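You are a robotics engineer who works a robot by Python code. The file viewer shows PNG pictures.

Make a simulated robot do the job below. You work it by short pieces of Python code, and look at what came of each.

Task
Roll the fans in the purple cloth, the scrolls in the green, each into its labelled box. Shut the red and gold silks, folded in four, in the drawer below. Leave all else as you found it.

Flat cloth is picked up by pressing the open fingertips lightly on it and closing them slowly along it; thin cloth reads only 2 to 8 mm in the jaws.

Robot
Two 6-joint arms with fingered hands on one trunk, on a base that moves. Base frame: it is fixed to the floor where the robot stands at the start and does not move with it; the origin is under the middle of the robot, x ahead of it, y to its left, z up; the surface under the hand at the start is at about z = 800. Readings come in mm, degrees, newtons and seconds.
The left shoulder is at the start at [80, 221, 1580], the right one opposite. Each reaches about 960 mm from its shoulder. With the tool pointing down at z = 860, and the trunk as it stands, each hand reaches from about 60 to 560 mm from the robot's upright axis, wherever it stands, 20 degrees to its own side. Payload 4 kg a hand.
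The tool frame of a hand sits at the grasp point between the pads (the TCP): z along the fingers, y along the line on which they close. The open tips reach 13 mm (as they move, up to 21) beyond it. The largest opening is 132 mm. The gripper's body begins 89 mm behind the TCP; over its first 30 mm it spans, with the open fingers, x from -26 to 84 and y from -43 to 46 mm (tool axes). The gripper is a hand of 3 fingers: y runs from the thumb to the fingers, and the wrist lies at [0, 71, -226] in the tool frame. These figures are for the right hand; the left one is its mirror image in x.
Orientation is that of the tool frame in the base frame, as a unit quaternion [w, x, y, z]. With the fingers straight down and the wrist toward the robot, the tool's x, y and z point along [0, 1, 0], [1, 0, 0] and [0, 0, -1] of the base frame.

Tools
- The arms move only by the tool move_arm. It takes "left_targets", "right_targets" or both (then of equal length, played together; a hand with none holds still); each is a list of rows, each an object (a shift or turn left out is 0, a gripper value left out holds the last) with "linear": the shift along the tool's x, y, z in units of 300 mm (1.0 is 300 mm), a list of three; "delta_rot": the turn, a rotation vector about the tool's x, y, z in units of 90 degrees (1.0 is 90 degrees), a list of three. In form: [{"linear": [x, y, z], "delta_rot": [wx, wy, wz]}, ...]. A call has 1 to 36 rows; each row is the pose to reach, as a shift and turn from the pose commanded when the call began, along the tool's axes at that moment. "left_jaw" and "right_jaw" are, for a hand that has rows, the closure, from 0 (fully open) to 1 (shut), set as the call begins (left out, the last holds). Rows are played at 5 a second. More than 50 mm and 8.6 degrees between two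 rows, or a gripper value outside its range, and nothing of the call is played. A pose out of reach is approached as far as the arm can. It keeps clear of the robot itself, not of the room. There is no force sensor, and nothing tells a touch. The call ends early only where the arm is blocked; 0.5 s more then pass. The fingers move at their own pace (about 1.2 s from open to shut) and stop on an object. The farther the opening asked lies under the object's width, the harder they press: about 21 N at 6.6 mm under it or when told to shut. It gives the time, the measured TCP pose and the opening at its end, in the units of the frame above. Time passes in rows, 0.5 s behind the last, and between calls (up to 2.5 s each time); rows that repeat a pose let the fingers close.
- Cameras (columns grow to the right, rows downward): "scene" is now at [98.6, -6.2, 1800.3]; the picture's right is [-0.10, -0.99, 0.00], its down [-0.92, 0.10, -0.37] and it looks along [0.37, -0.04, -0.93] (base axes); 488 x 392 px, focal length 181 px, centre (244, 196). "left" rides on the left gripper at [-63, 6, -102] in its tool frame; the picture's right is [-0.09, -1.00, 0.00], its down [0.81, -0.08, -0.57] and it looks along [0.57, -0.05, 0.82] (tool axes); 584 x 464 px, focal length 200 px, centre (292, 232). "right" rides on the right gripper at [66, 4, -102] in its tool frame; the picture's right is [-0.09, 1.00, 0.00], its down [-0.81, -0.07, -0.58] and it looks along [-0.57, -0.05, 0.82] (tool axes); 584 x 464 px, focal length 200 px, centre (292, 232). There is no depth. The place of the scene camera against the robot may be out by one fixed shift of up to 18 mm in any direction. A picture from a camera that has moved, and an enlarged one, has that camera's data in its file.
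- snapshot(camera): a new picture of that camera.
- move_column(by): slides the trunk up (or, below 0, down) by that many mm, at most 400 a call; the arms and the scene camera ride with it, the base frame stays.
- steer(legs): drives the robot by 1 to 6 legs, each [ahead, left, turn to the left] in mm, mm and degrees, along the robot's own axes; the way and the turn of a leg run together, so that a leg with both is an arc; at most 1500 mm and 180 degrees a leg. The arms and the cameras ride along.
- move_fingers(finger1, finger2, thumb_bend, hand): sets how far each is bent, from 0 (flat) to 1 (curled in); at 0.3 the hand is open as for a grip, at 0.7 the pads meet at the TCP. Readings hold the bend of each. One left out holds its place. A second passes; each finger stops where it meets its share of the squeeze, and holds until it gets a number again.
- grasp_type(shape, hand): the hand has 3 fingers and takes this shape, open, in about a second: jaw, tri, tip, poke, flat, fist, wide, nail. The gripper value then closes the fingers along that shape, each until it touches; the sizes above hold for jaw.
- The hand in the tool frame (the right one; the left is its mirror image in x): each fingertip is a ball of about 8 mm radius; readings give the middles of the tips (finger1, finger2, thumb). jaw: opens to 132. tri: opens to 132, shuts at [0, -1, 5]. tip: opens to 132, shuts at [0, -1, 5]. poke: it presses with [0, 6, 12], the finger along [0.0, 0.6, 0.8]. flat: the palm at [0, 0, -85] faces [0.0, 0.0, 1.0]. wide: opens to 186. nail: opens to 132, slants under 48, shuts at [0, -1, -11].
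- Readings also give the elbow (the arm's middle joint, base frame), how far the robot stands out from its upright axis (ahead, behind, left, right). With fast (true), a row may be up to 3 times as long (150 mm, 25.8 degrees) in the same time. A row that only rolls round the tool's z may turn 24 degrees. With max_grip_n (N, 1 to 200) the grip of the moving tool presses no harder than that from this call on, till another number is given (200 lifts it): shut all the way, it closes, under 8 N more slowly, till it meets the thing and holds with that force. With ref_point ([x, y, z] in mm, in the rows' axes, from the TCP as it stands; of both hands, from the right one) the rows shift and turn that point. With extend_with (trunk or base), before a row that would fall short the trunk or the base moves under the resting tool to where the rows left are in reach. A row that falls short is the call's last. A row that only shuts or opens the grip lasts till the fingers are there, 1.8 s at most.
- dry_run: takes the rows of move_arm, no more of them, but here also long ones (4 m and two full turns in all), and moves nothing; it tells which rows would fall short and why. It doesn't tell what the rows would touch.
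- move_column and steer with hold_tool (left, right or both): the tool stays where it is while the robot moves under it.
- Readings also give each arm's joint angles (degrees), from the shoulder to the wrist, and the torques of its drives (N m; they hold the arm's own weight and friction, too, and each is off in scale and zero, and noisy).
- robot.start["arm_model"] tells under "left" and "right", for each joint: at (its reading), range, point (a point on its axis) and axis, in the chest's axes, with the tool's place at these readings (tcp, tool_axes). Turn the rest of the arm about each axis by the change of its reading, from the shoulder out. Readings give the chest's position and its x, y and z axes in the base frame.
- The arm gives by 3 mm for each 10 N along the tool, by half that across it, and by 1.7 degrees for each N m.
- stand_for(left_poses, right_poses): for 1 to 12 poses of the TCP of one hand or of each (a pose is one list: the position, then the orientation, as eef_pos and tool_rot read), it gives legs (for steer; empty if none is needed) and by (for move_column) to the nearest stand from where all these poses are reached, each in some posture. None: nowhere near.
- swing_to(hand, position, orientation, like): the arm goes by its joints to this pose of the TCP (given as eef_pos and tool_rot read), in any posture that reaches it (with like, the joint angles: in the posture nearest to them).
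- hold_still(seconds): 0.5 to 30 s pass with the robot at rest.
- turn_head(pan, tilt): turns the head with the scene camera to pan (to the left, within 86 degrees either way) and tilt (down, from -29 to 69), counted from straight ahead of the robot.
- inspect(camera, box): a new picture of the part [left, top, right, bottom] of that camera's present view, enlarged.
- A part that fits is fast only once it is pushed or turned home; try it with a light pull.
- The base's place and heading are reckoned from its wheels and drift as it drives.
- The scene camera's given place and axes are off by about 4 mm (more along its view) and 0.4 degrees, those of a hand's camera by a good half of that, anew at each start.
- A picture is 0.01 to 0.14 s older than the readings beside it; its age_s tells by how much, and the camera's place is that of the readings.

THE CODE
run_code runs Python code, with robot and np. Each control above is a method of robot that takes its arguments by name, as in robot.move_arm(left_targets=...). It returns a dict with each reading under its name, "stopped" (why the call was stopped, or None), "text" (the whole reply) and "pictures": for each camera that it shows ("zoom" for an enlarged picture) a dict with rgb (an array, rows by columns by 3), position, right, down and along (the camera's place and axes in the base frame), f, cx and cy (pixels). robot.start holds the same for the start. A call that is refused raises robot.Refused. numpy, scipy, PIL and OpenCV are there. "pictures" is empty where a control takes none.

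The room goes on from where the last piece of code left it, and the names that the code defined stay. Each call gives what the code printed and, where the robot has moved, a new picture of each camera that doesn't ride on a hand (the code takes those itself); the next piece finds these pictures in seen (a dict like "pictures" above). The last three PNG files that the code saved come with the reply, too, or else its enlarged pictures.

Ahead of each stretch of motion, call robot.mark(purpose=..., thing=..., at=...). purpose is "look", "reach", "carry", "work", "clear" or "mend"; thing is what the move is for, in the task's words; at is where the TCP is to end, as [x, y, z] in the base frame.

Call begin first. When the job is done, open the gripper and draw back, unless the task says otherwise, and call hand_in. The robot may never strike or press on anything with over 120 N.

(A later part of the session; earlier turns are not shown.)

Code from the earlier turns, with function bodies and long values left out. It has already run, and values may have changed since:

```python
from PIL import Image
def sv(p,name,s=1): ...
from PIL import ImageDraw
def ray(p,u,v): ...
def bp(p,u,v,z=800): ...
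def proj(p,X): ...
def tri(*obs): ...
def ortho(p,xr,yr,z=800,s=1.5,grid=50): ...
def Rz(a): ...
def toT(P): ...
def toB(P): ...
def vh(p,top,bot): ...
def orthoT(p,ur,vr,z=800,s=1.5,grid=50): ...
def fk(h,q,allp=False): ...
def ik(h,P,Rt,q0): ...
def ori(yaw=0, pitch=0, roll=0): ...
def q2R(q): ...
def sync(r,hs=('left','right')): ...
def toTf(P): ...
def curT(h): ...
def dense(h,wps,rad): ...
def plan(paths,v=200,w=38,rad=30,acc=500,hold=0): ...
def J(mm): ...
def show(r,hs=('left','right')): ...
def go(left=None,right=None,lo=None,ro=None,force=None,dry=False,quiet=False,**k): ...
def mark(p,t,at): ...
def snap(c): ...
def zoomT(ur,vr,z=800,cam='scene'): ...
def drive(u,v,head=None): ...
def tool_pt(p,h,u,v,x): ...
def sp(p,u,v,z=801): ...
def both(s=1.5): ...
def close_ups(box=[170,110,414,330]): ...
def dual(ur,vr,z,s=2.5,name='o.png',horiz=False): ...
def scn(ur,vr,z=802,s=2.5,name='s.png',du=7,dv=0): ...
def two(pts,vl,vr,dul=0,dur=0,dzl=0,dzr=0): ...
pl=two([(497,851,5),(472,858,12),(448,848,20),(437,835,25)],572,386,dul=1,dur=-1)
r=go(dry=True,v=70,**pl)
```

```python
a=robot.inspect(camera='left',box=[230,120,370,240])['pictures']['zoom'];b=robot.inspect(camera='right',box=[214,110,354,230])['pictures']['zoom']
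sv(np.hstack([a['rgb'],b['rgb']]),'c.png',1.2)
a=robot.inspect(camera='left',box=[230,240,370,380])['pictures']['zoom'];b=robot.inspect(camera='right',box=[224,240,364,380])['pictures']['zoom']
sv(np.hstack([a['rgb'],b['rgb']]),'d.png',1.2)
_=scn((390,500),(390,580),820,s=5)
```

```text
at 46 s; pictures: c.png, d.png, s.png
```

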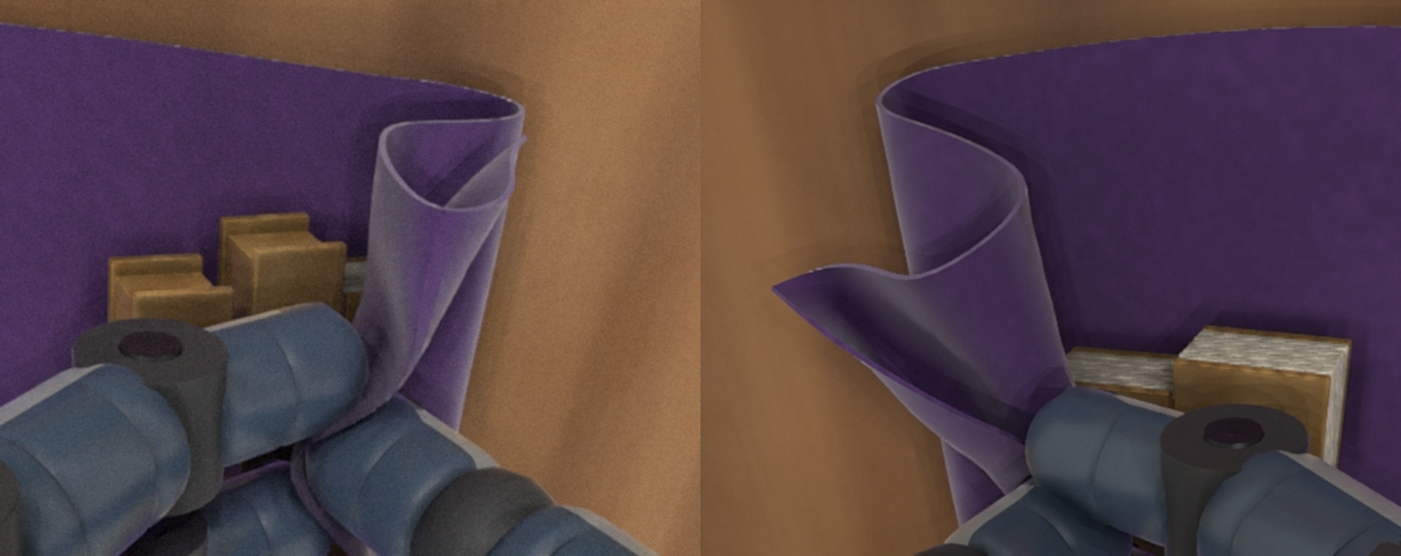

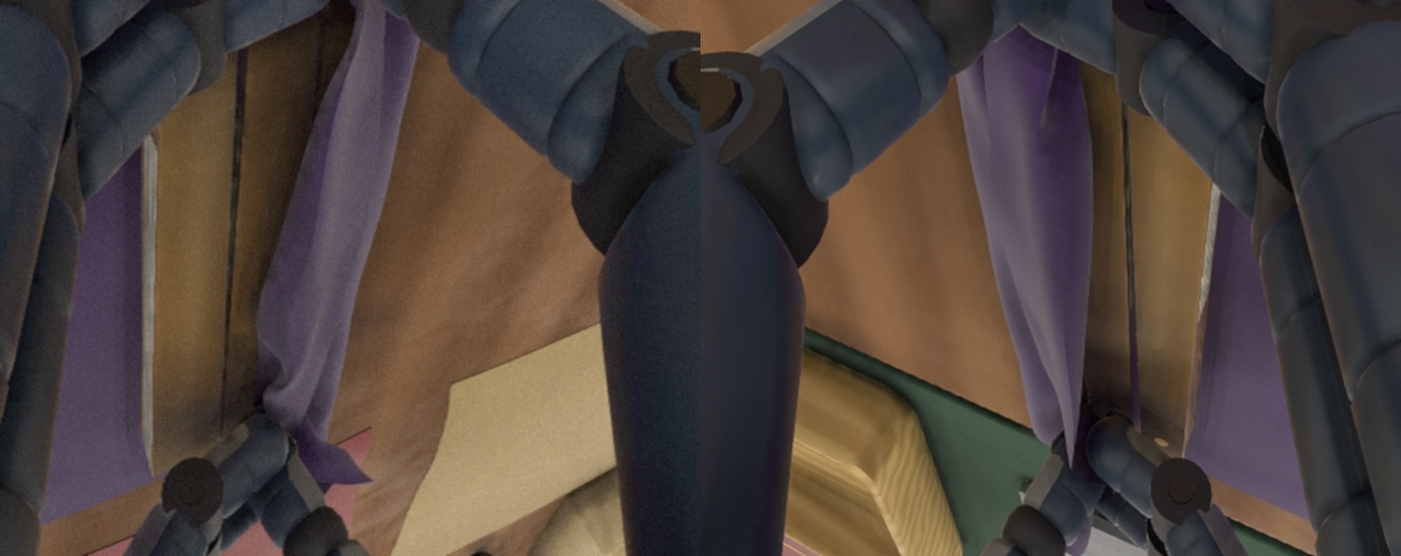

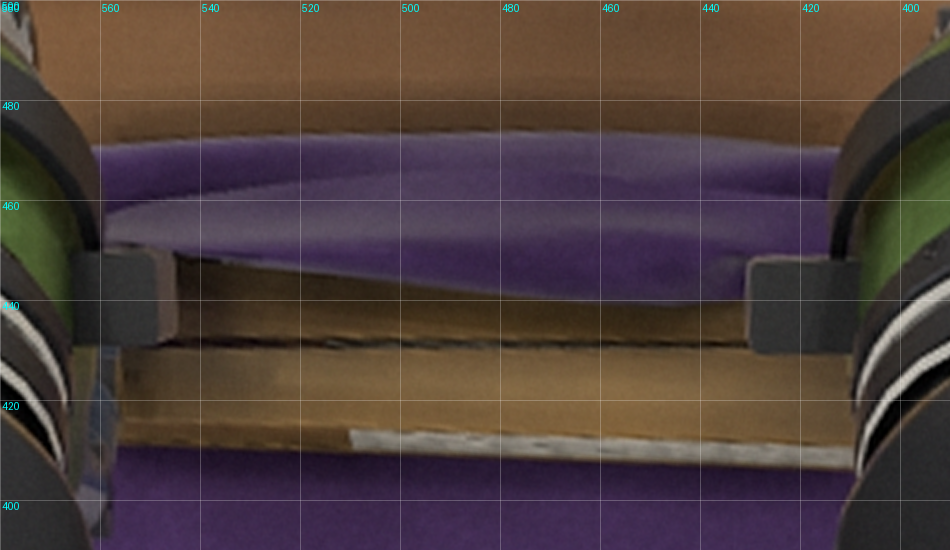

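```python
go(v=50,**two([(421,834,28)],572,386,dul=-1,dur=2))
def ends():
    a=robot.inspect(camera='left',box=[210,110,390,260])['pictures']['zoom'];b=robot.inspect(camera='right',box=[194,110,374,260])['pictures']['zoom']
    c=robot.inspect(camera='left',box=[210,230,390,380])['pictures']['zoom'];d=robot.inspect(camera='right',box=[194,230,374,380])['pictures']['zoom']
    sv(np.vstack([np.hstack([a['rgb'],b['rgb']]),np.hstack([c['rgb'],d['rgb']])]),'c.png',1)
ends();_=scn((370,500),(390,580),820,s=5)
```

```text
left T [419.8 571.8 833.8] cmd [420. 572. 834.] gap 0.0 tips [[-12.4, 4.2, 6.3], [11.4, 4.7, 5.1], [-0.1, -6.5, 4.3]] q [-31.7, -25.4, 0.0, 112.4, -55.4, -35.8, -117.7] tq [0.09, 0.55, 0.36, 7.27, -0.53, 0.28, 0.0]
right T [422.6 386.1 834.3] cmd [423. 386. 834.] gap 0.0 tips [[11.7, -0.1, 5.4], [-12.1, 0.0, 5.8], [-0.3, -4.0, 3.5]] q [-38.4, -22.4, 0.0, 110.5, -59.2, -42.9, -112.6] tq [-1.77, 2.26, -0.45, 7.17, -0.69, 0.17, -0.01]
t 47.0 stopped None chest 1410.4
at 47 s; pictures: scene, c.png, s.png
```

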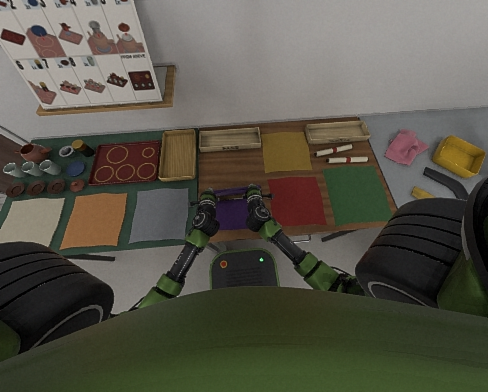

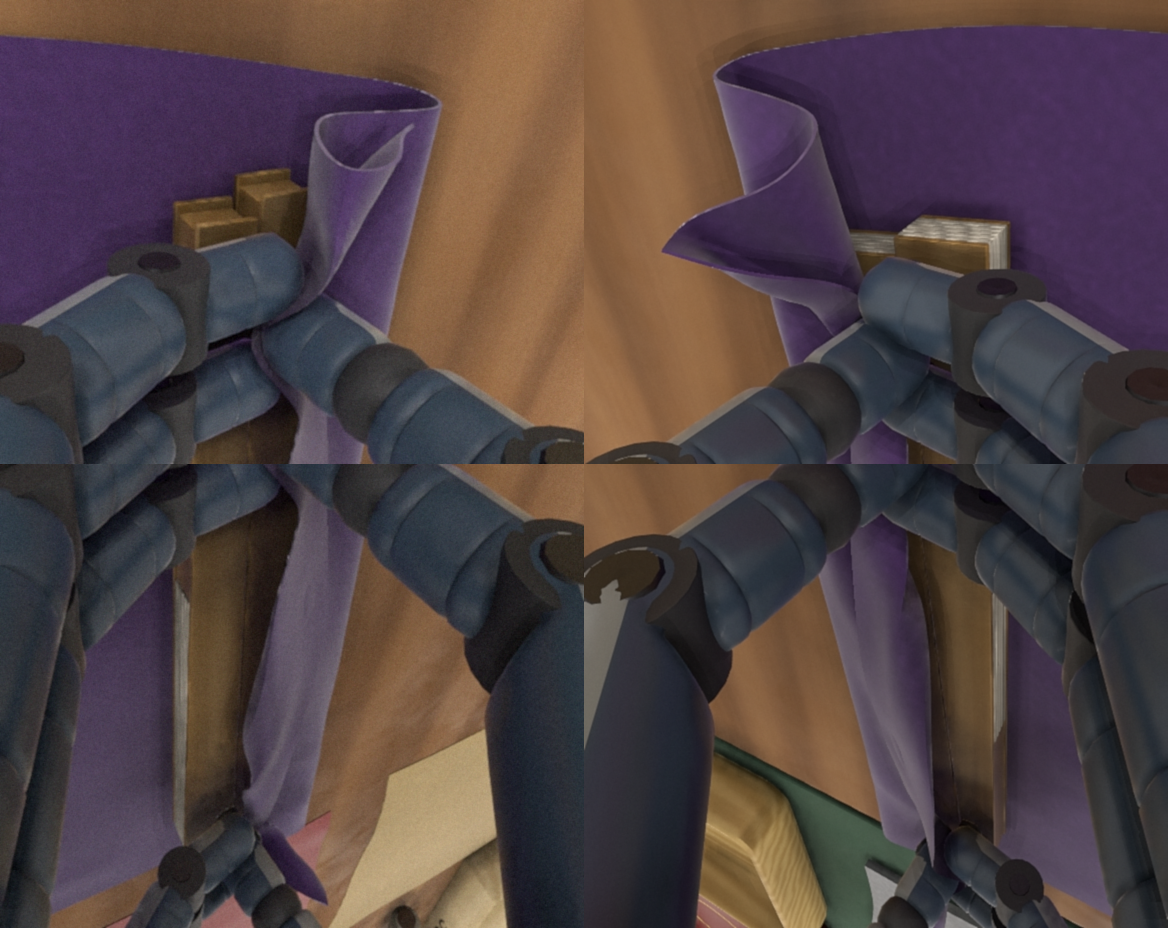

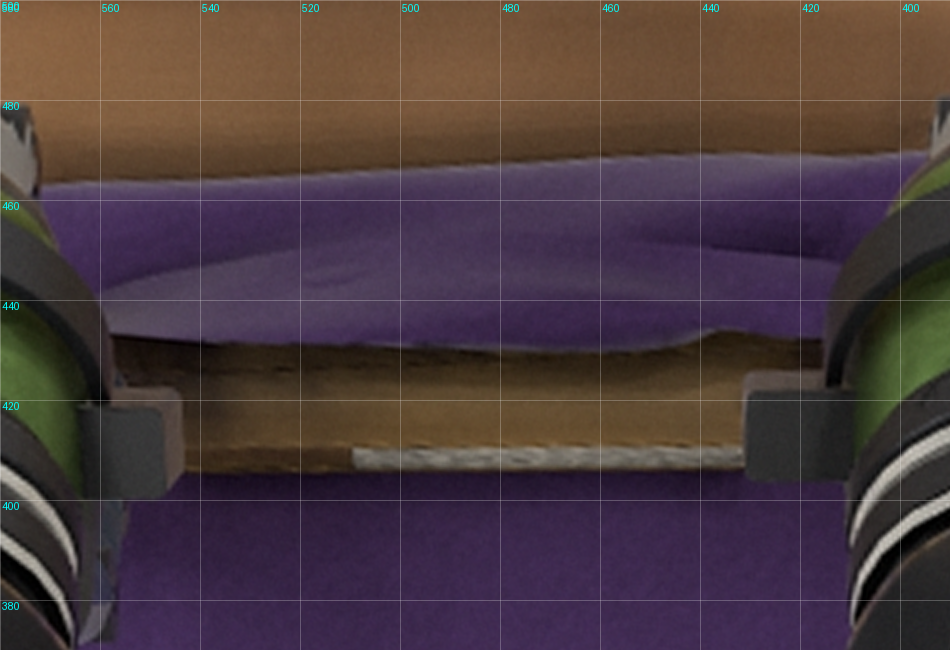

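```python
go(v=60,quiet=True,**two([(425,834,4)],572,386,dul=0,dur=1))
go(v=45,lo=24,ro=24,force=200,rad=8,**two([(423,833.5,2),(385,832.5,0),(376,840,0)],572,386,dul=0,dur=1))
both();_=scn((220,520),(300,660),816,s=3)
```

```text
left T [375.7 572.  839.1] cmd [376. 572. 840.] gap 25.2 tips [[-12.1, 20.0, 5.3], [11.8, 20.9, 4.9], [0.2, -21.2, 4.6]] q [-25.7, -18.5, 0.0, 118.5, -18.0, -63.9, -152.1] tq [0.28, 3.06, 0.23, 7.92, -0.07, 0.3, -0.08]
right T [376.5 385.9 840.1] cmd [377. 386. 840.] gap 22.1 tips [[12.0, 20.2, 5.3], [-11.7, 19.8, 5.6], [0.2, -21.4, 4.8]] q [-31.6, -16.3, 0.0, 117.0, -22.0, -66.8, -145.3] tq [-1.52, 4.29, -0.6, 7.51, -0.26, 0.22, -0.11]
t 50.5 stopped None chest 1410.4
at 51 s; pictures: scene, l.png, r.png, s.png
```

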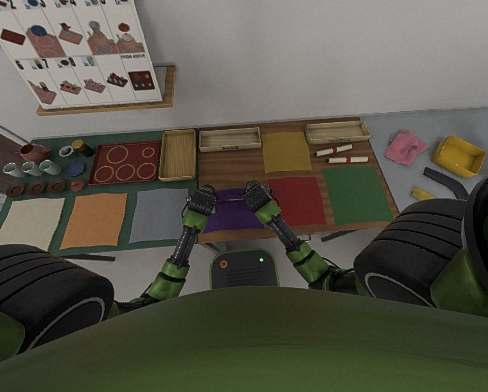

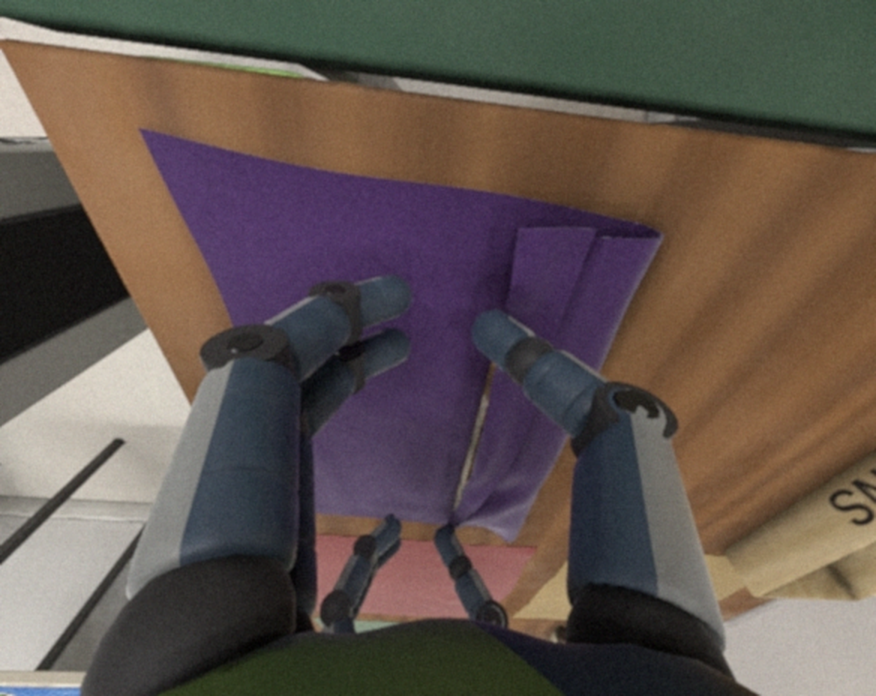

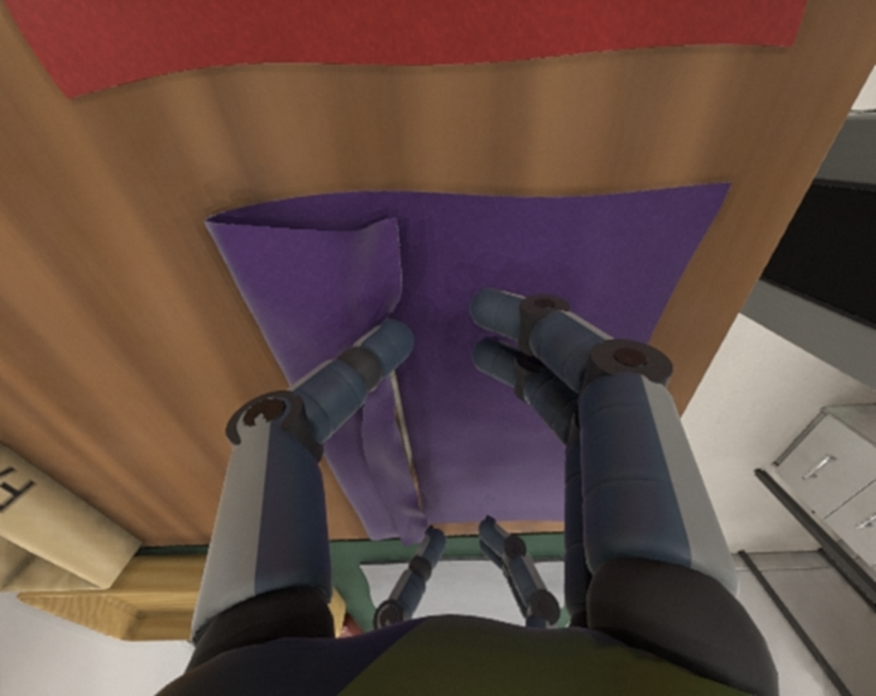

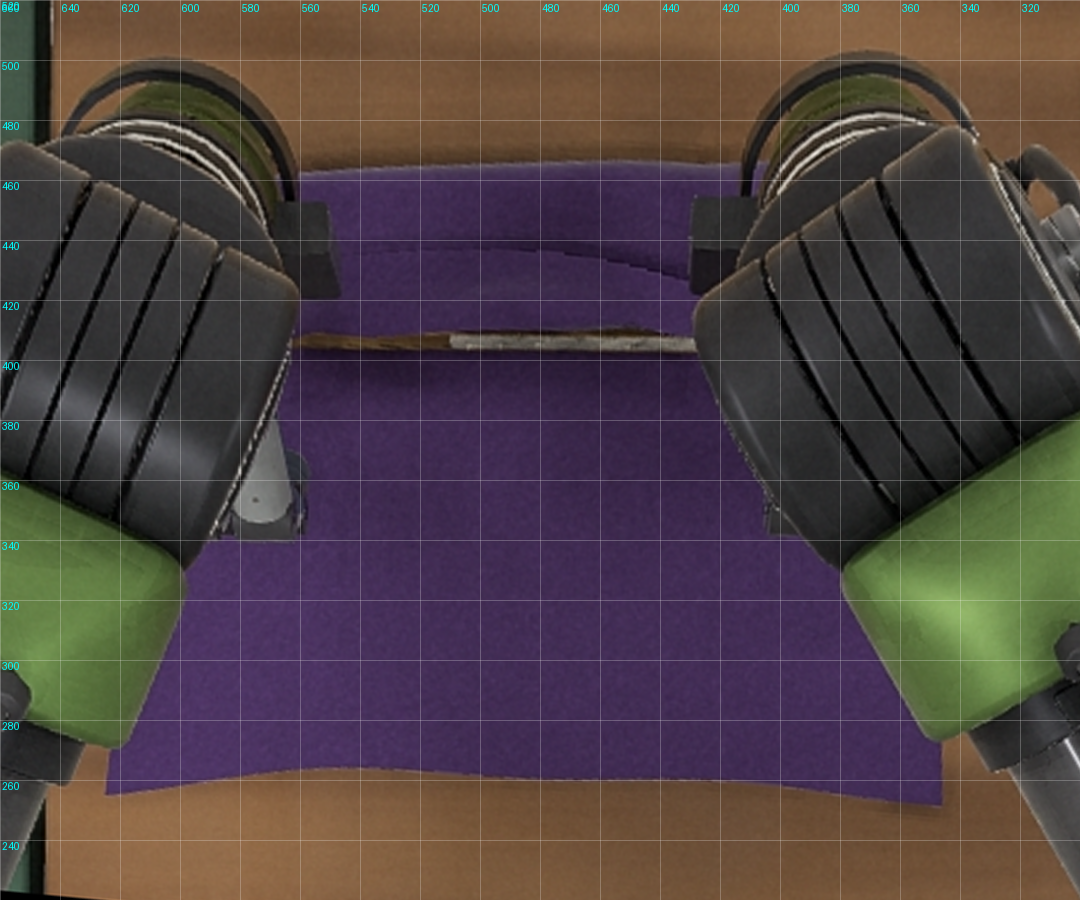

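```python
mark('reach','purple cloth',(281,572,813))
pl=two([(300,842,0),(280,826,0)],572,386,dul=2,dur=-3)
r=go(dry=True,**pl)
if 'fall short' not in r['text']:
    go(lo=19,ro=19,v=120,**pl);dual((220,360),(320,660),802,s=3)
```

```text
5 rows every row is in reach
left fingertips at the last pose, as now bent (base frame): [[416.0, 486.0, 820.0], [409.0, 463.0, 820.0], [452.0, 463.0, 821.0]]
right fingertips at the last pose, as now bent (base frame): [[352.0, 286.0, 821.0], [359.0, 309.0, 820.0], [395.0, 286.0, 821.0]]
left T [281.3 572.4 825.6] cmd [282. 572. 826.] gap 18.7 tips [[-11.8, 17.0, 4.9], [11.5, 16.9, 4.9], [-0.5, -18.2, 4.2]] q [-38.4, -31.5, 0.0, 124.6, -26.7, -62.3, -136.1] tq [0.08, -0.92, 0.38, 7.25, -0.25, 0.24, -0.05]
right T [276.4 386.1 826.4] cmd [277. 386. 826.] gap 18.0 tips [[12.4, 18.1, 4.8], [-11.8, 16.9, 4.7], [0.7, -18.4, 3.5]] q [-47.3, -28.7, 0.0, 123.1, -31.0, -68.2, -127.3] tq [-1.21, 0.85, -0.49, 6.93, -0.37, 0.3, -0.1]
t 52.7 stopped None chest 1410.4
at 53 s; pictures: scene, o.png
```

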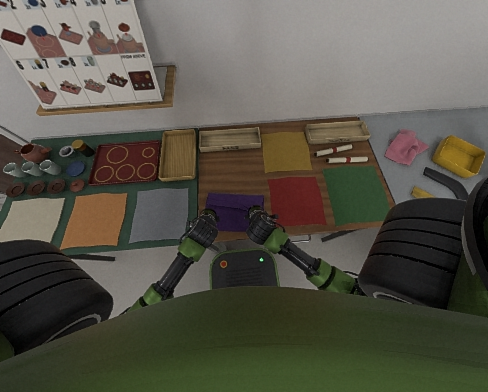

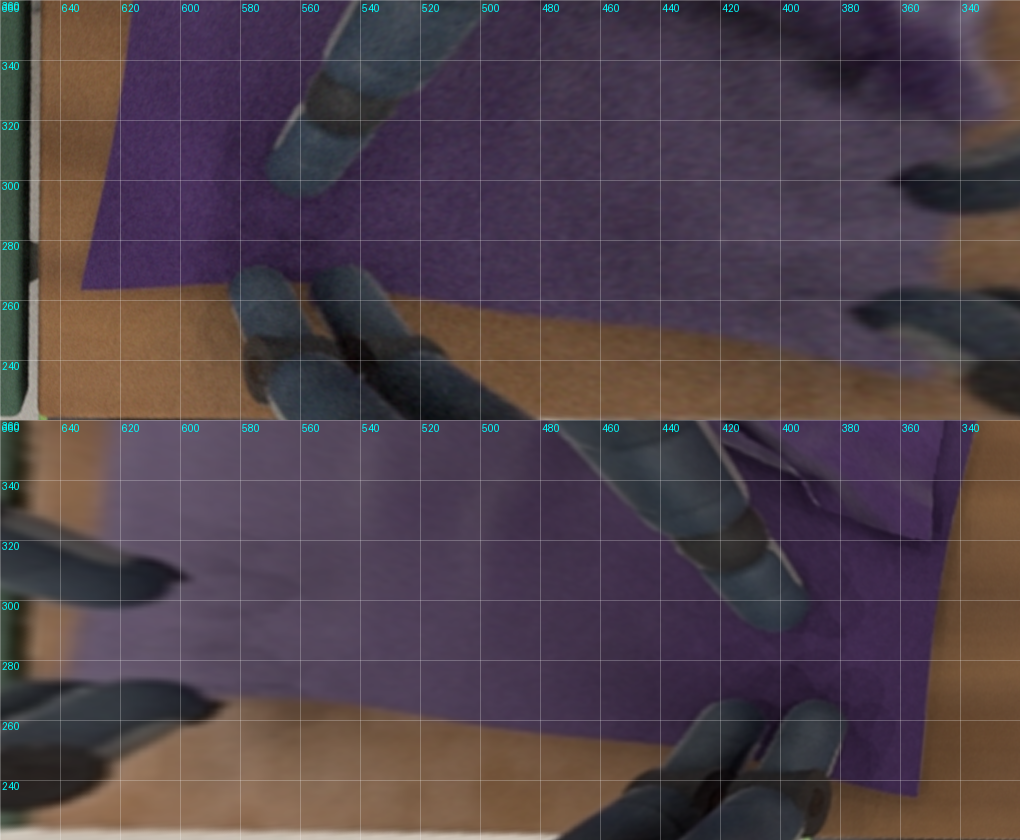

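```python
both();_=scn((220,520),(300,660),810,s=3)
```

```text
at 53 s; pictures: l.png, r.png, s.png
```

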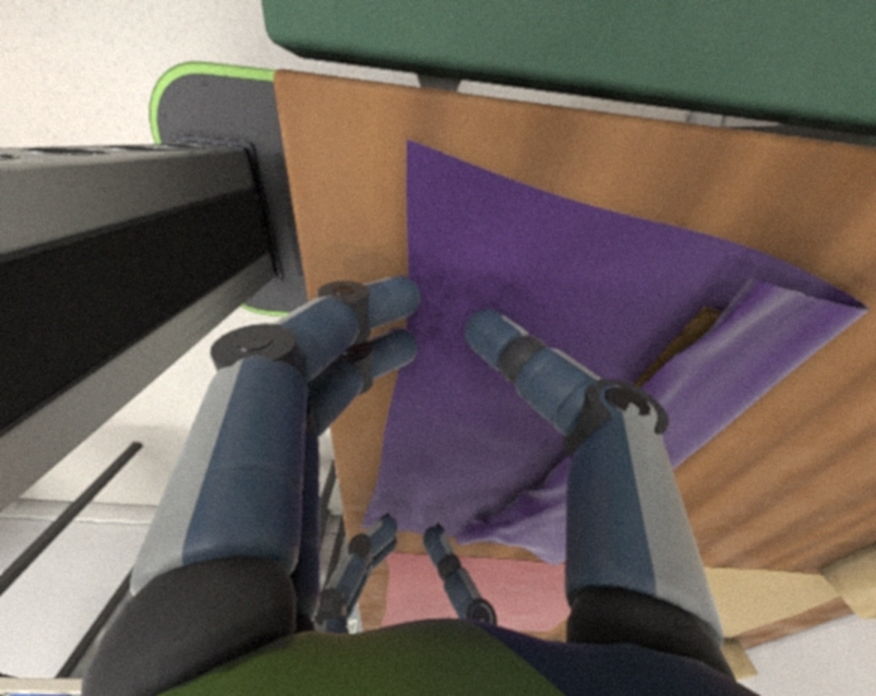

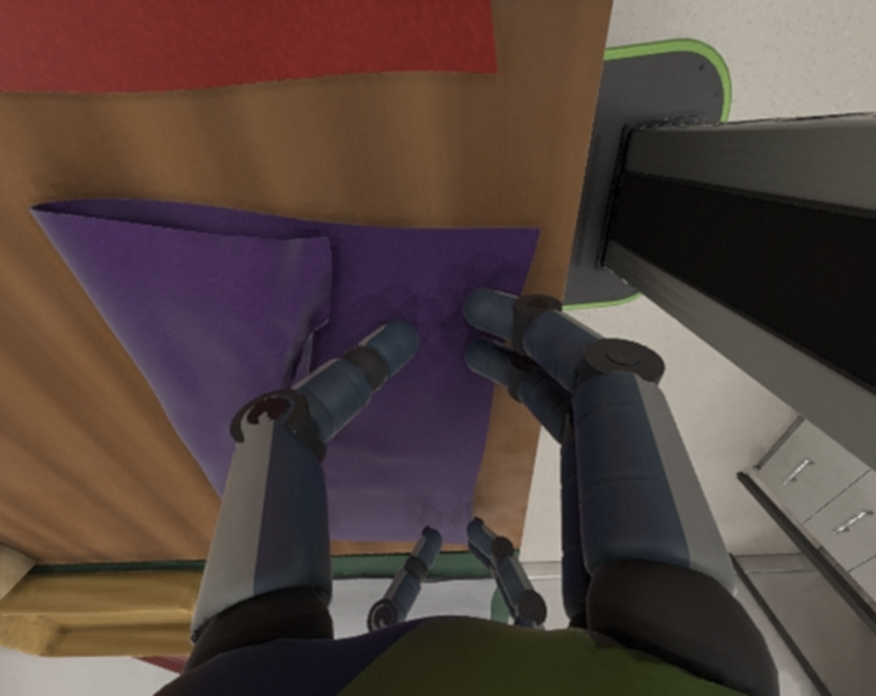

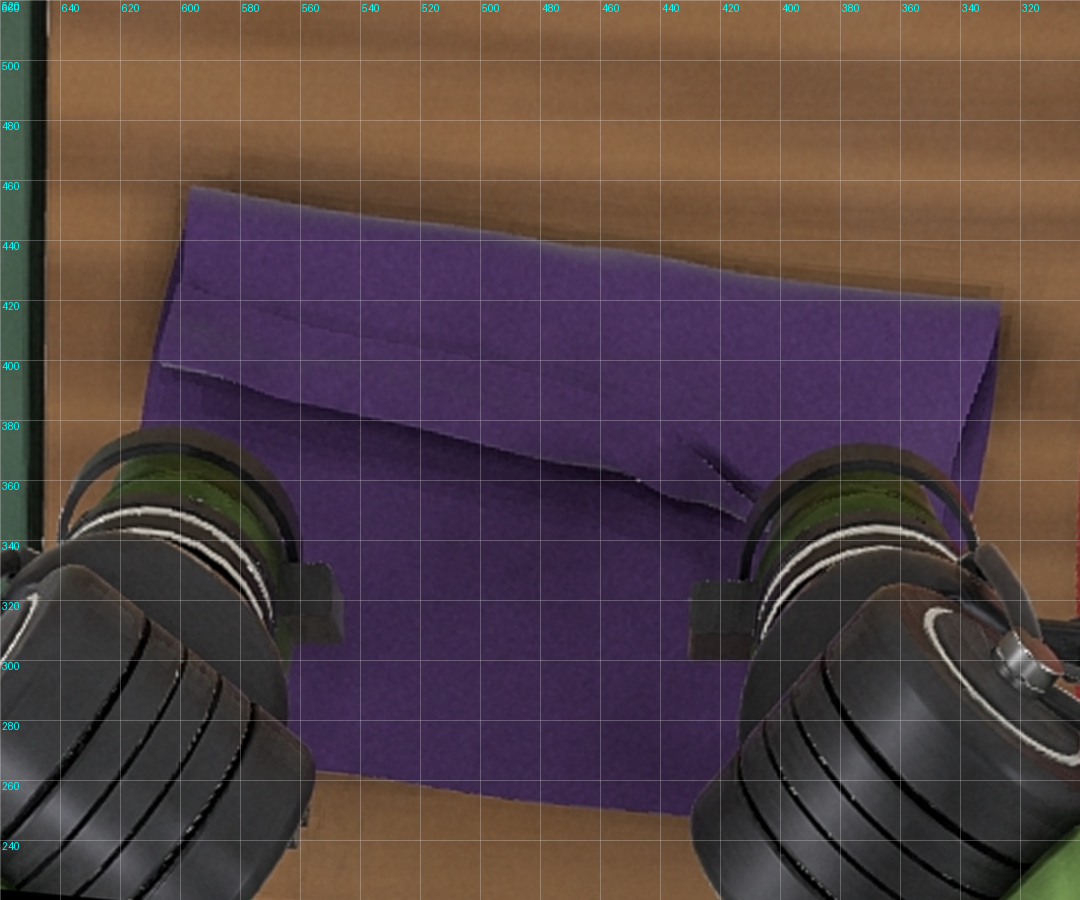

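```python
a=robot.inspect(camera='left',box=[380,130,584,330])['pictures']['zoom'];b=robot.inspect(camera='right',box=[10,110,250,330])['pictures']['zoom']
def gam(x,g=.6): return (255*(x/255.)**g).astype(np.uint8)
sv(gam(a['rgb']),'l.png',1.6);sv(gam(b['rgb']),'r.png',1.6)
p=dict(zoomT((300,480),(310,630),815));x=p['rgb'].astype(float);sv(np.clip((x-30)*3,0,255).astype(np.uint8),'s.png',2.4)
```

```text
at 53 s; pictures: l.png, r.png, s.png
```

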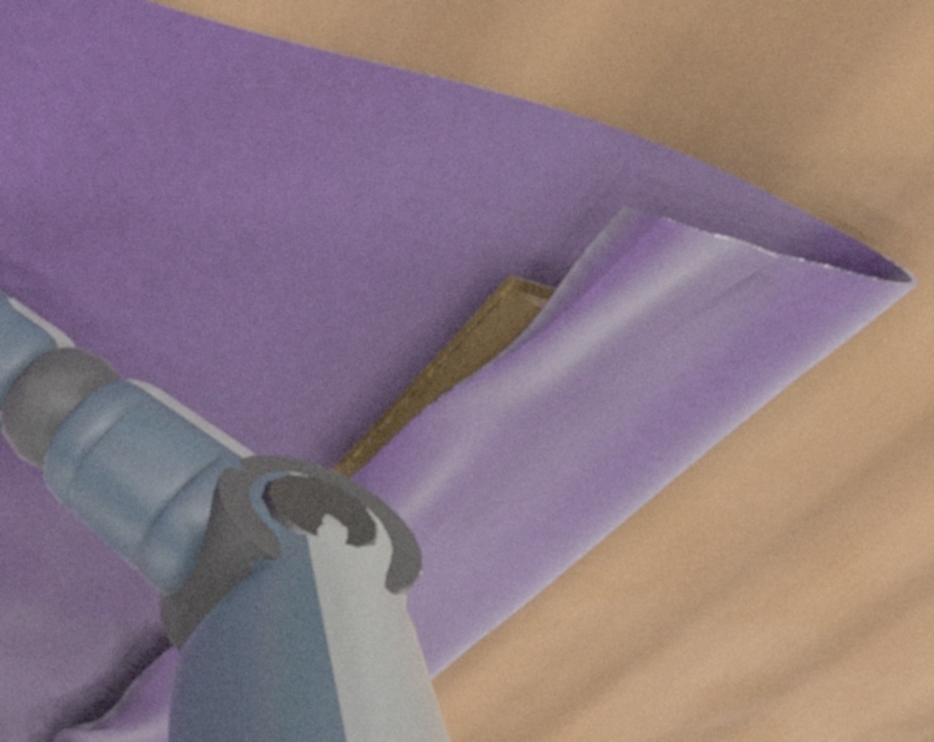

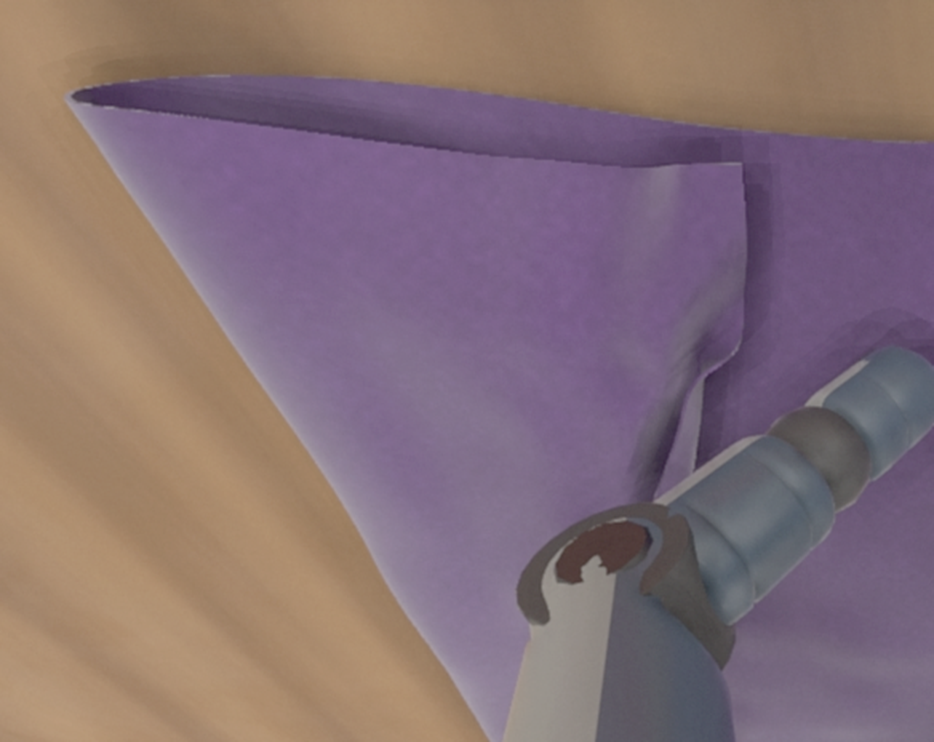

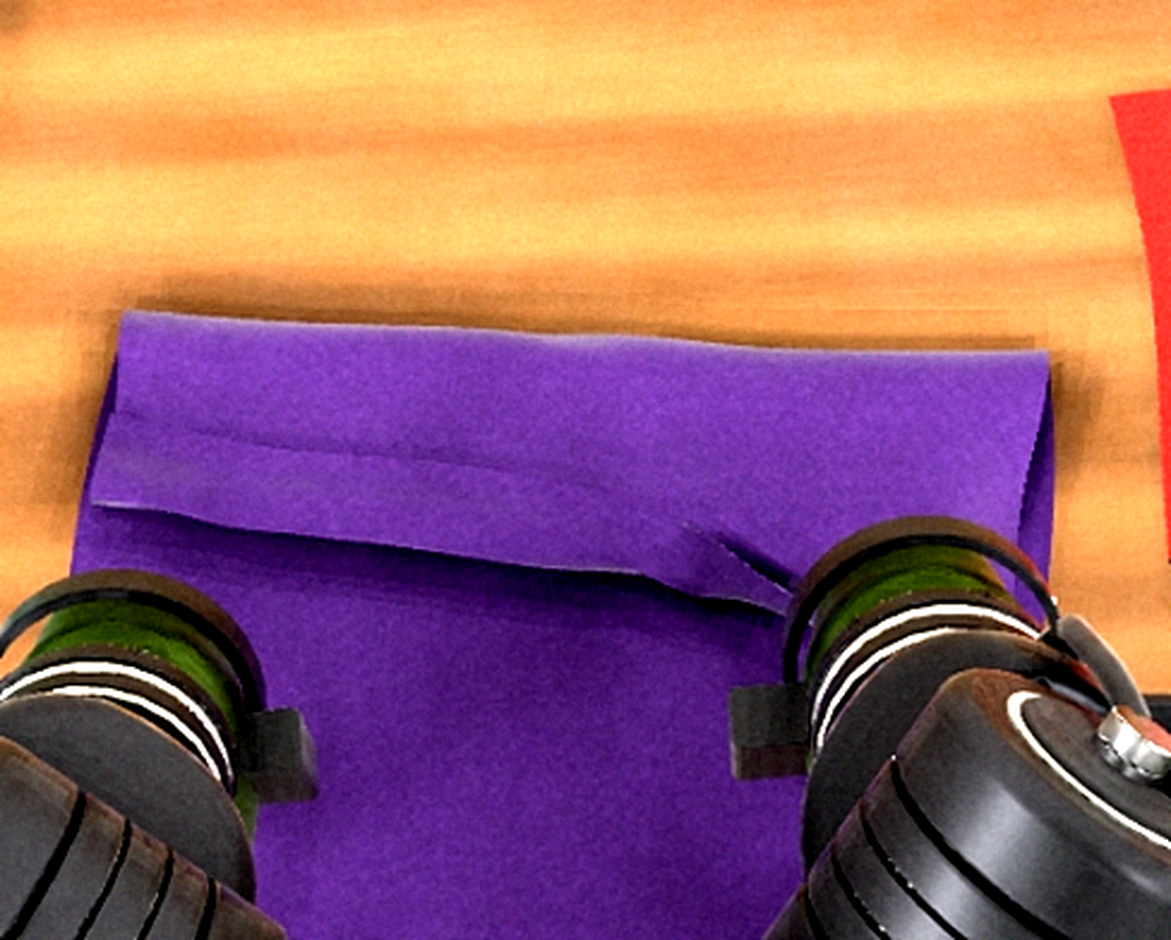

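```python
print('fan corner',toT(bp(a,512/1.6,278/1.6,802)),toT(bp(a,335/1.6,470/1.6,802)))
YW=-6.5
def twoP(pl,pr,yw=0,pit=0):
    return dict(left=[(p,ori(-180+yw,pit)) for p in pl],right=[(p,ori(180+yw,pit)) for p in pr])
mark('reach','purple cloth',(281,584,813))
go(v=60,rad=6,**twoP([(281,584,823),(281,584,813.3)],[(259.5,399,823),(259.5,399,813)],YW))
close_ups();import shutil;shutil.copy('c.png','c0.png')
mark('work','purple cloth',(281,584,814))
go(lo=0,ro=0,force=6,hold=4,**twoP([(281,584,813.8)],[(259.5,399,813.5)],YW))
close_ups()
```

```text
fan corner [404.5 581.7 802. ] [393.6 532.1 802. ]
left T [280.5 583.7 814.7] cmd [281.  584.  813.3] gap 18.9 tips [[-11.8, 17.0, 4.9], [11.5, 16.9, 4.9], [-0.5, -18.2, 4.2]] q [-33.2, -33.2, 0.0, 123.6, -20.4, -55.2, -147.4] tq [0.48, -2.04, 0.33, 5.36, -0.1, 0.27, -0.1]
right T [260. 399. 815.] cmd [259.5 399.  813. ] gap 18.2 tips [[12.5, 16.6, 4.6], [-11.8, 16.9, 4.7], [0.7, -18.4, 3.5]] q [-54.7, -27.6, 0.0, 120.5, -36.3, -74.6, -114.1] tq [-1.34, -0.13, -0.27, 5.26, -0.13, 0.13, 0.05]
t 53.9 stopped None chest 1410.7
left T [280.8 583.2 815.9] cmd [281.  584.  813.8] gap 0.0 tips [[-11.9, 3.2, 5.8], [12.0, 4.1, 5.7], [-0.6, -6.8, 5.0]] q [-33.3, -33.3, 0.0, 123.8, -20.5, -55.2, -147.3] tq [0.17, -3.65, 0.15, 4.36, 0.0, -0.37, -0.08]
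right T [259.6 400.2 815.5] cmd [259.5 399.  813.5] gap 0.0 tips [[12.2, 4.7, 6.3], [-11.4, 4.0, 5.6], [0.6, -7.0, 5.1]] q [-54.9, -27.5, 0.0, 120.6, -36.2, -74.7, -114.0] tq [-0.84, -1.22, -0.38, 5.2, -0.34, -0.09, -0.11]
t 55.5 stopped None chest 1410.4
at 56 s; pictures: scene, c0.png, c.png
```

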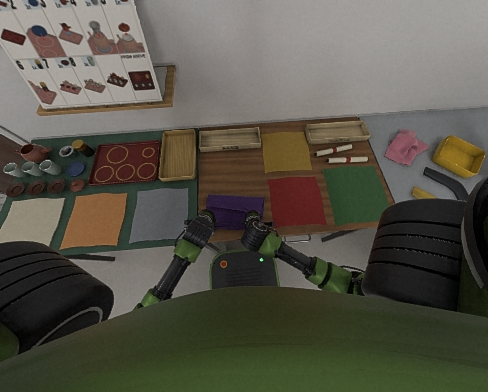

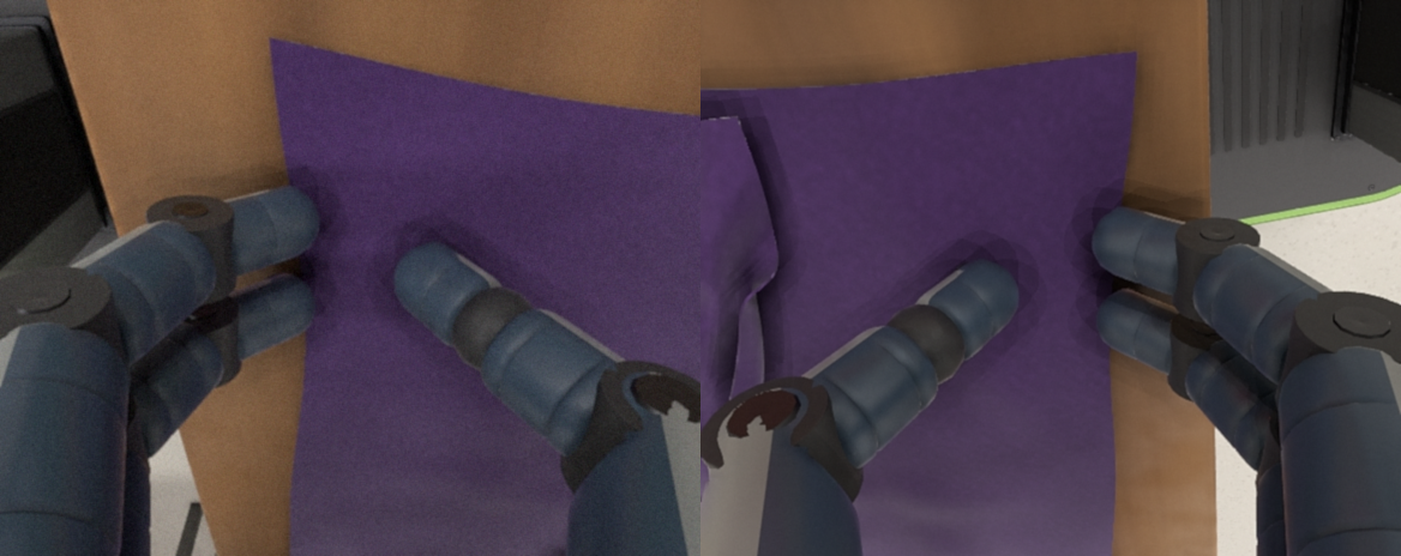

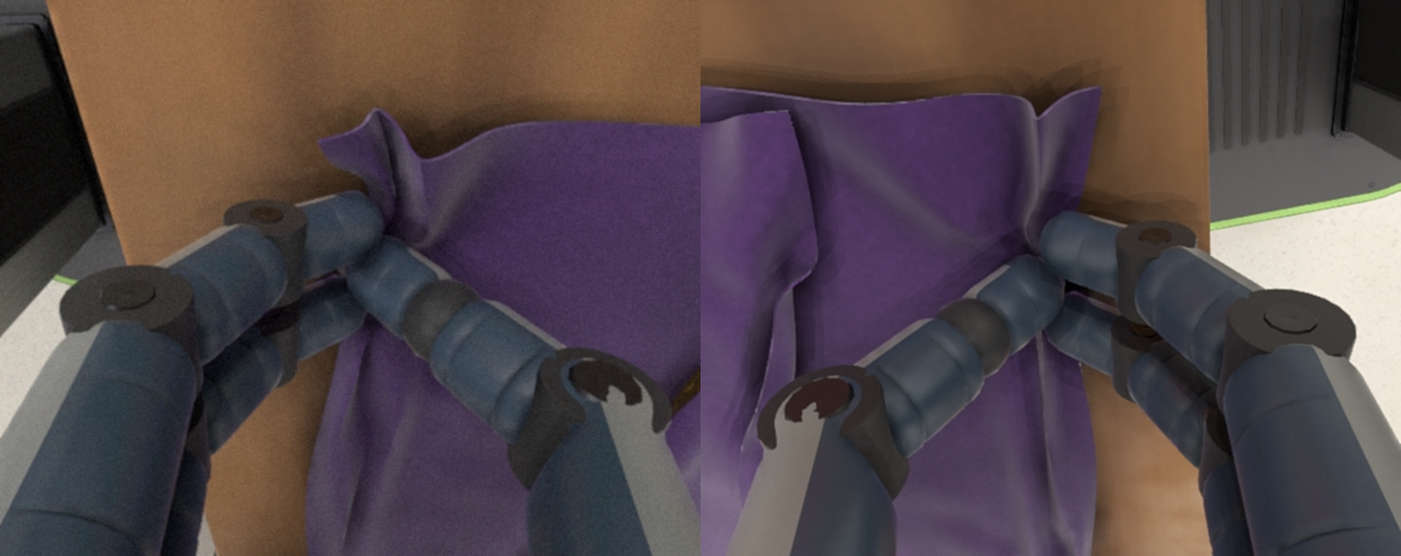

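```python
def offs(pts,pl,pr,yw):
    d=np.array([np.cos(np.radians(yw)),np.sin(np.radians(yw)),0])
    return [np.r_[pl[:2],0]+d*a+[0,0,z] for a,z in pts],[np.r_[pr[:2],0]+d*a+[0,0,z] for a,z in pts]
P0l=np.array([281,584.]);P0r=np.array([259.5,399.])
go(v=80,rad=10,**twoP(*offs([(3,830),(28,868)],P0l,P0r,-7),YW))
both();_=scn((220,520),(300,660),810,s=3)
```

```text
left T [308.3 580.7 867.7] cmd [308.8 580.6 868. ] gap 0.0 tips [[-12.3, 4.0, 6.0], [11.7, 4.5, 4.4], [-0.2, -6.3, 4.1]] q [-29.5, -29.1, 0.0, 130.3, -16.0, -64.3, -155.3] tq [0.28, 0.43, -0.07, 7.2, -0.1, 0.31, -0.08]
right T [287.4 395.7 867.9] cmd [287.3 395.6 868. ] gap 0.0 tips [[12.2, 4.7, 6.3], [-11.4, 4.0, 5.6], [-0.1, -6.2, 4.8]] q [-48.2, -25.0, 0.0, 127.8, -32.7, -79.2, -125.3] tq [-1.77, 1.89, -0.58, 7.17, -0.56, 0.17, 0.0]
t 57.1 stopped None chest 1410.4
at 59 s; pictures: scene, l.png, r.png, s.png
```

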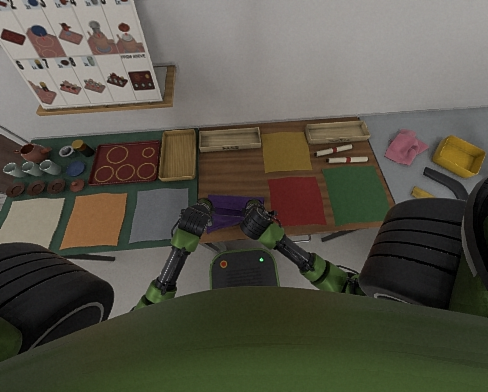

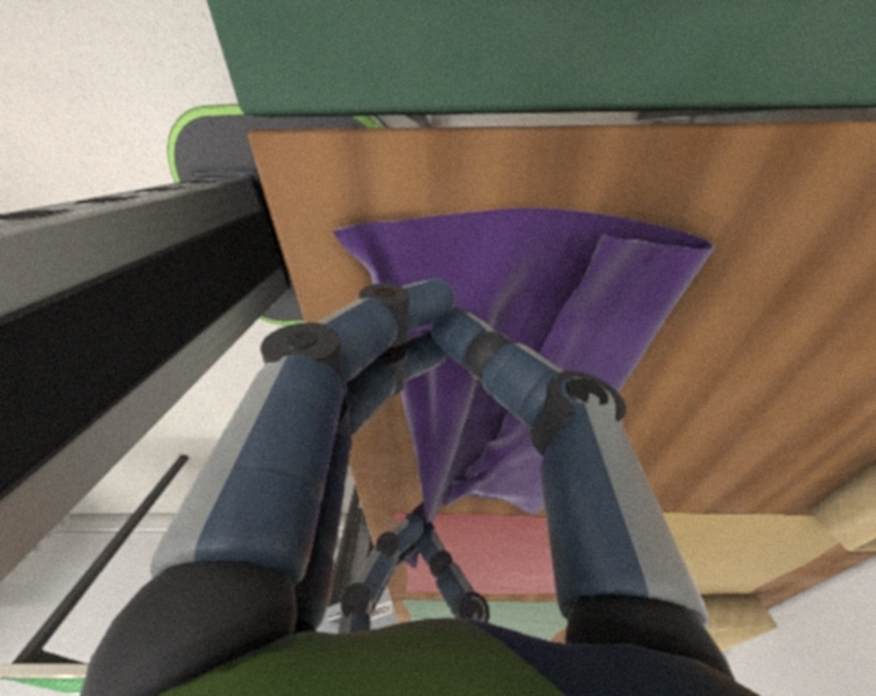

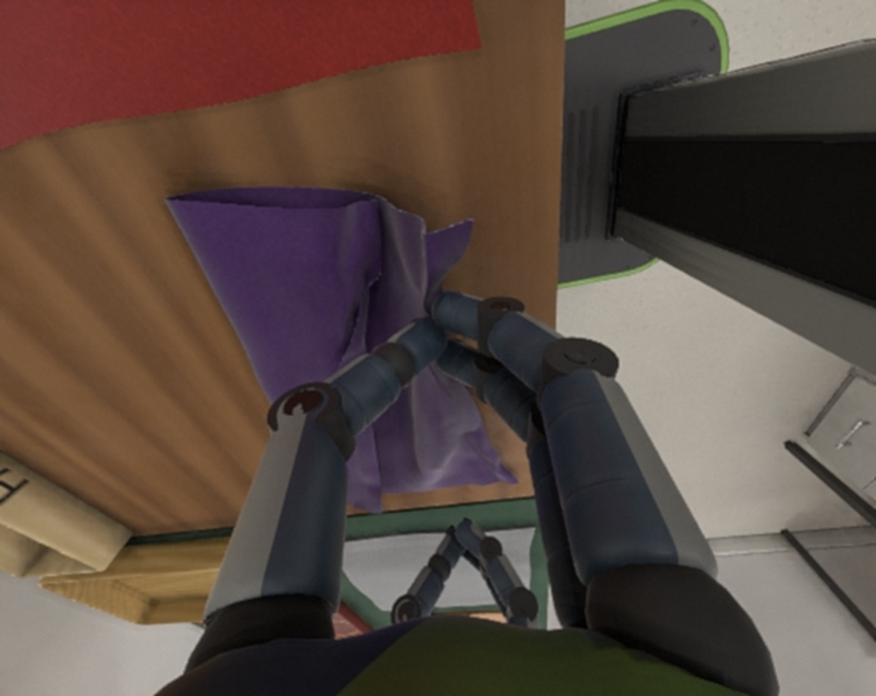

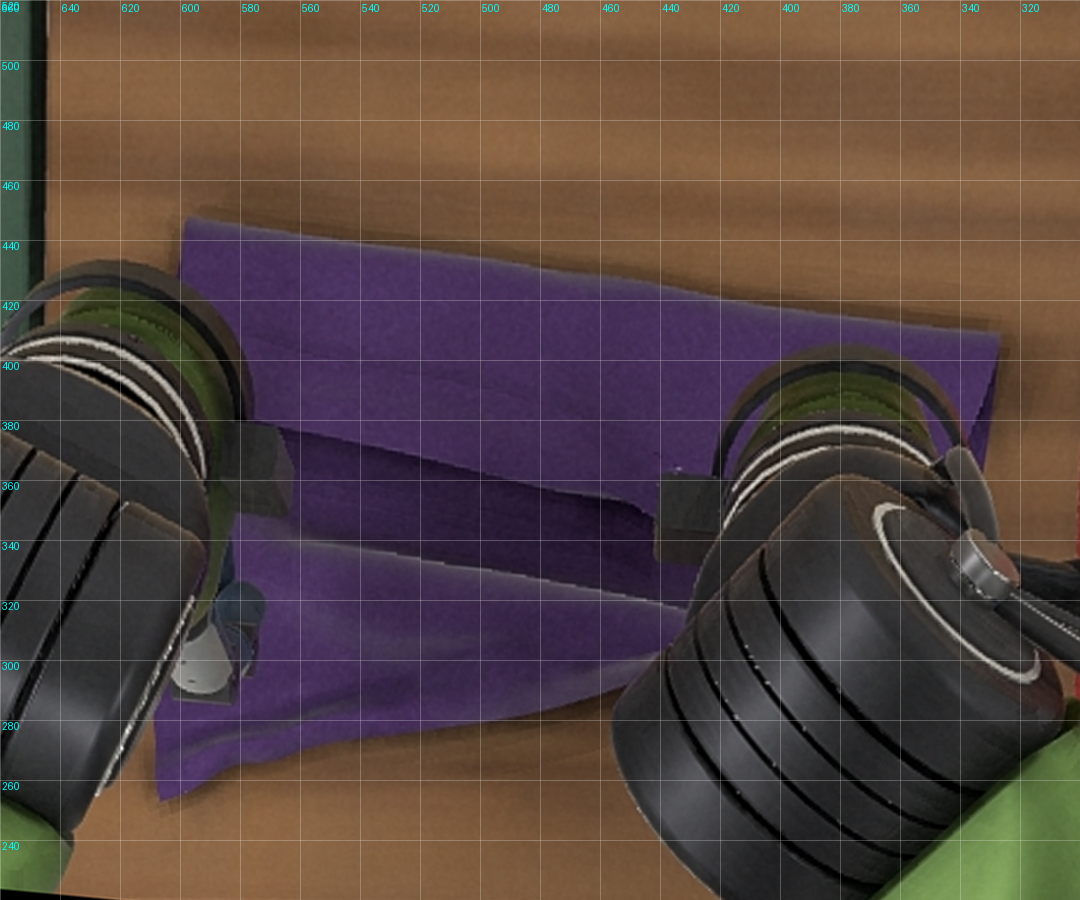

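```python
def scz(ur,vr,z=802,du=7,dv=0):
    p=dict(zoomT(ur,vr,z));p['position']=np.array(p['position'])+toB([du,dv,0]);return p
Ps=scz((220,360),(430,640),810)
Lz=robot.inspect(camera='left',box=[200,130,400,370])['pictures']['zoom']
im=Image.fromarray(gam(Lz['rgb'])).resize((Lz['rgb'].shape[1]*2,Lz['rgb'].shape[0]*2));d=ImageDraw.Draw(im)
for (u,v) in [(253.5,606.5),(266,580),(272,550),(277,520),(281,495),(290,465)]:
    a=proj(Ps,toB([u,v,810]))
    for z in (802,812,822,832,842):
        X=bp(Ps,a[0],a[1],z);b=proj(Lz,X)*2;d.ellipse([b[0]-2,b[1]-2,b[0]+2,b[1]+2],fill={802:'red',812:'yellow',822:'lime',832:'cyan',842:'white'}[z])
im.save('l.png');sv(gam(Ps['rgb']),'s.png',2)
sv(gam(robot.inspect(camera='right',box=[230,200,400,380])['pictures']['zoom']['rgb']),'r.png',2)
```

```text
at 63 s; pictures: l.png, s.png, r.png
```

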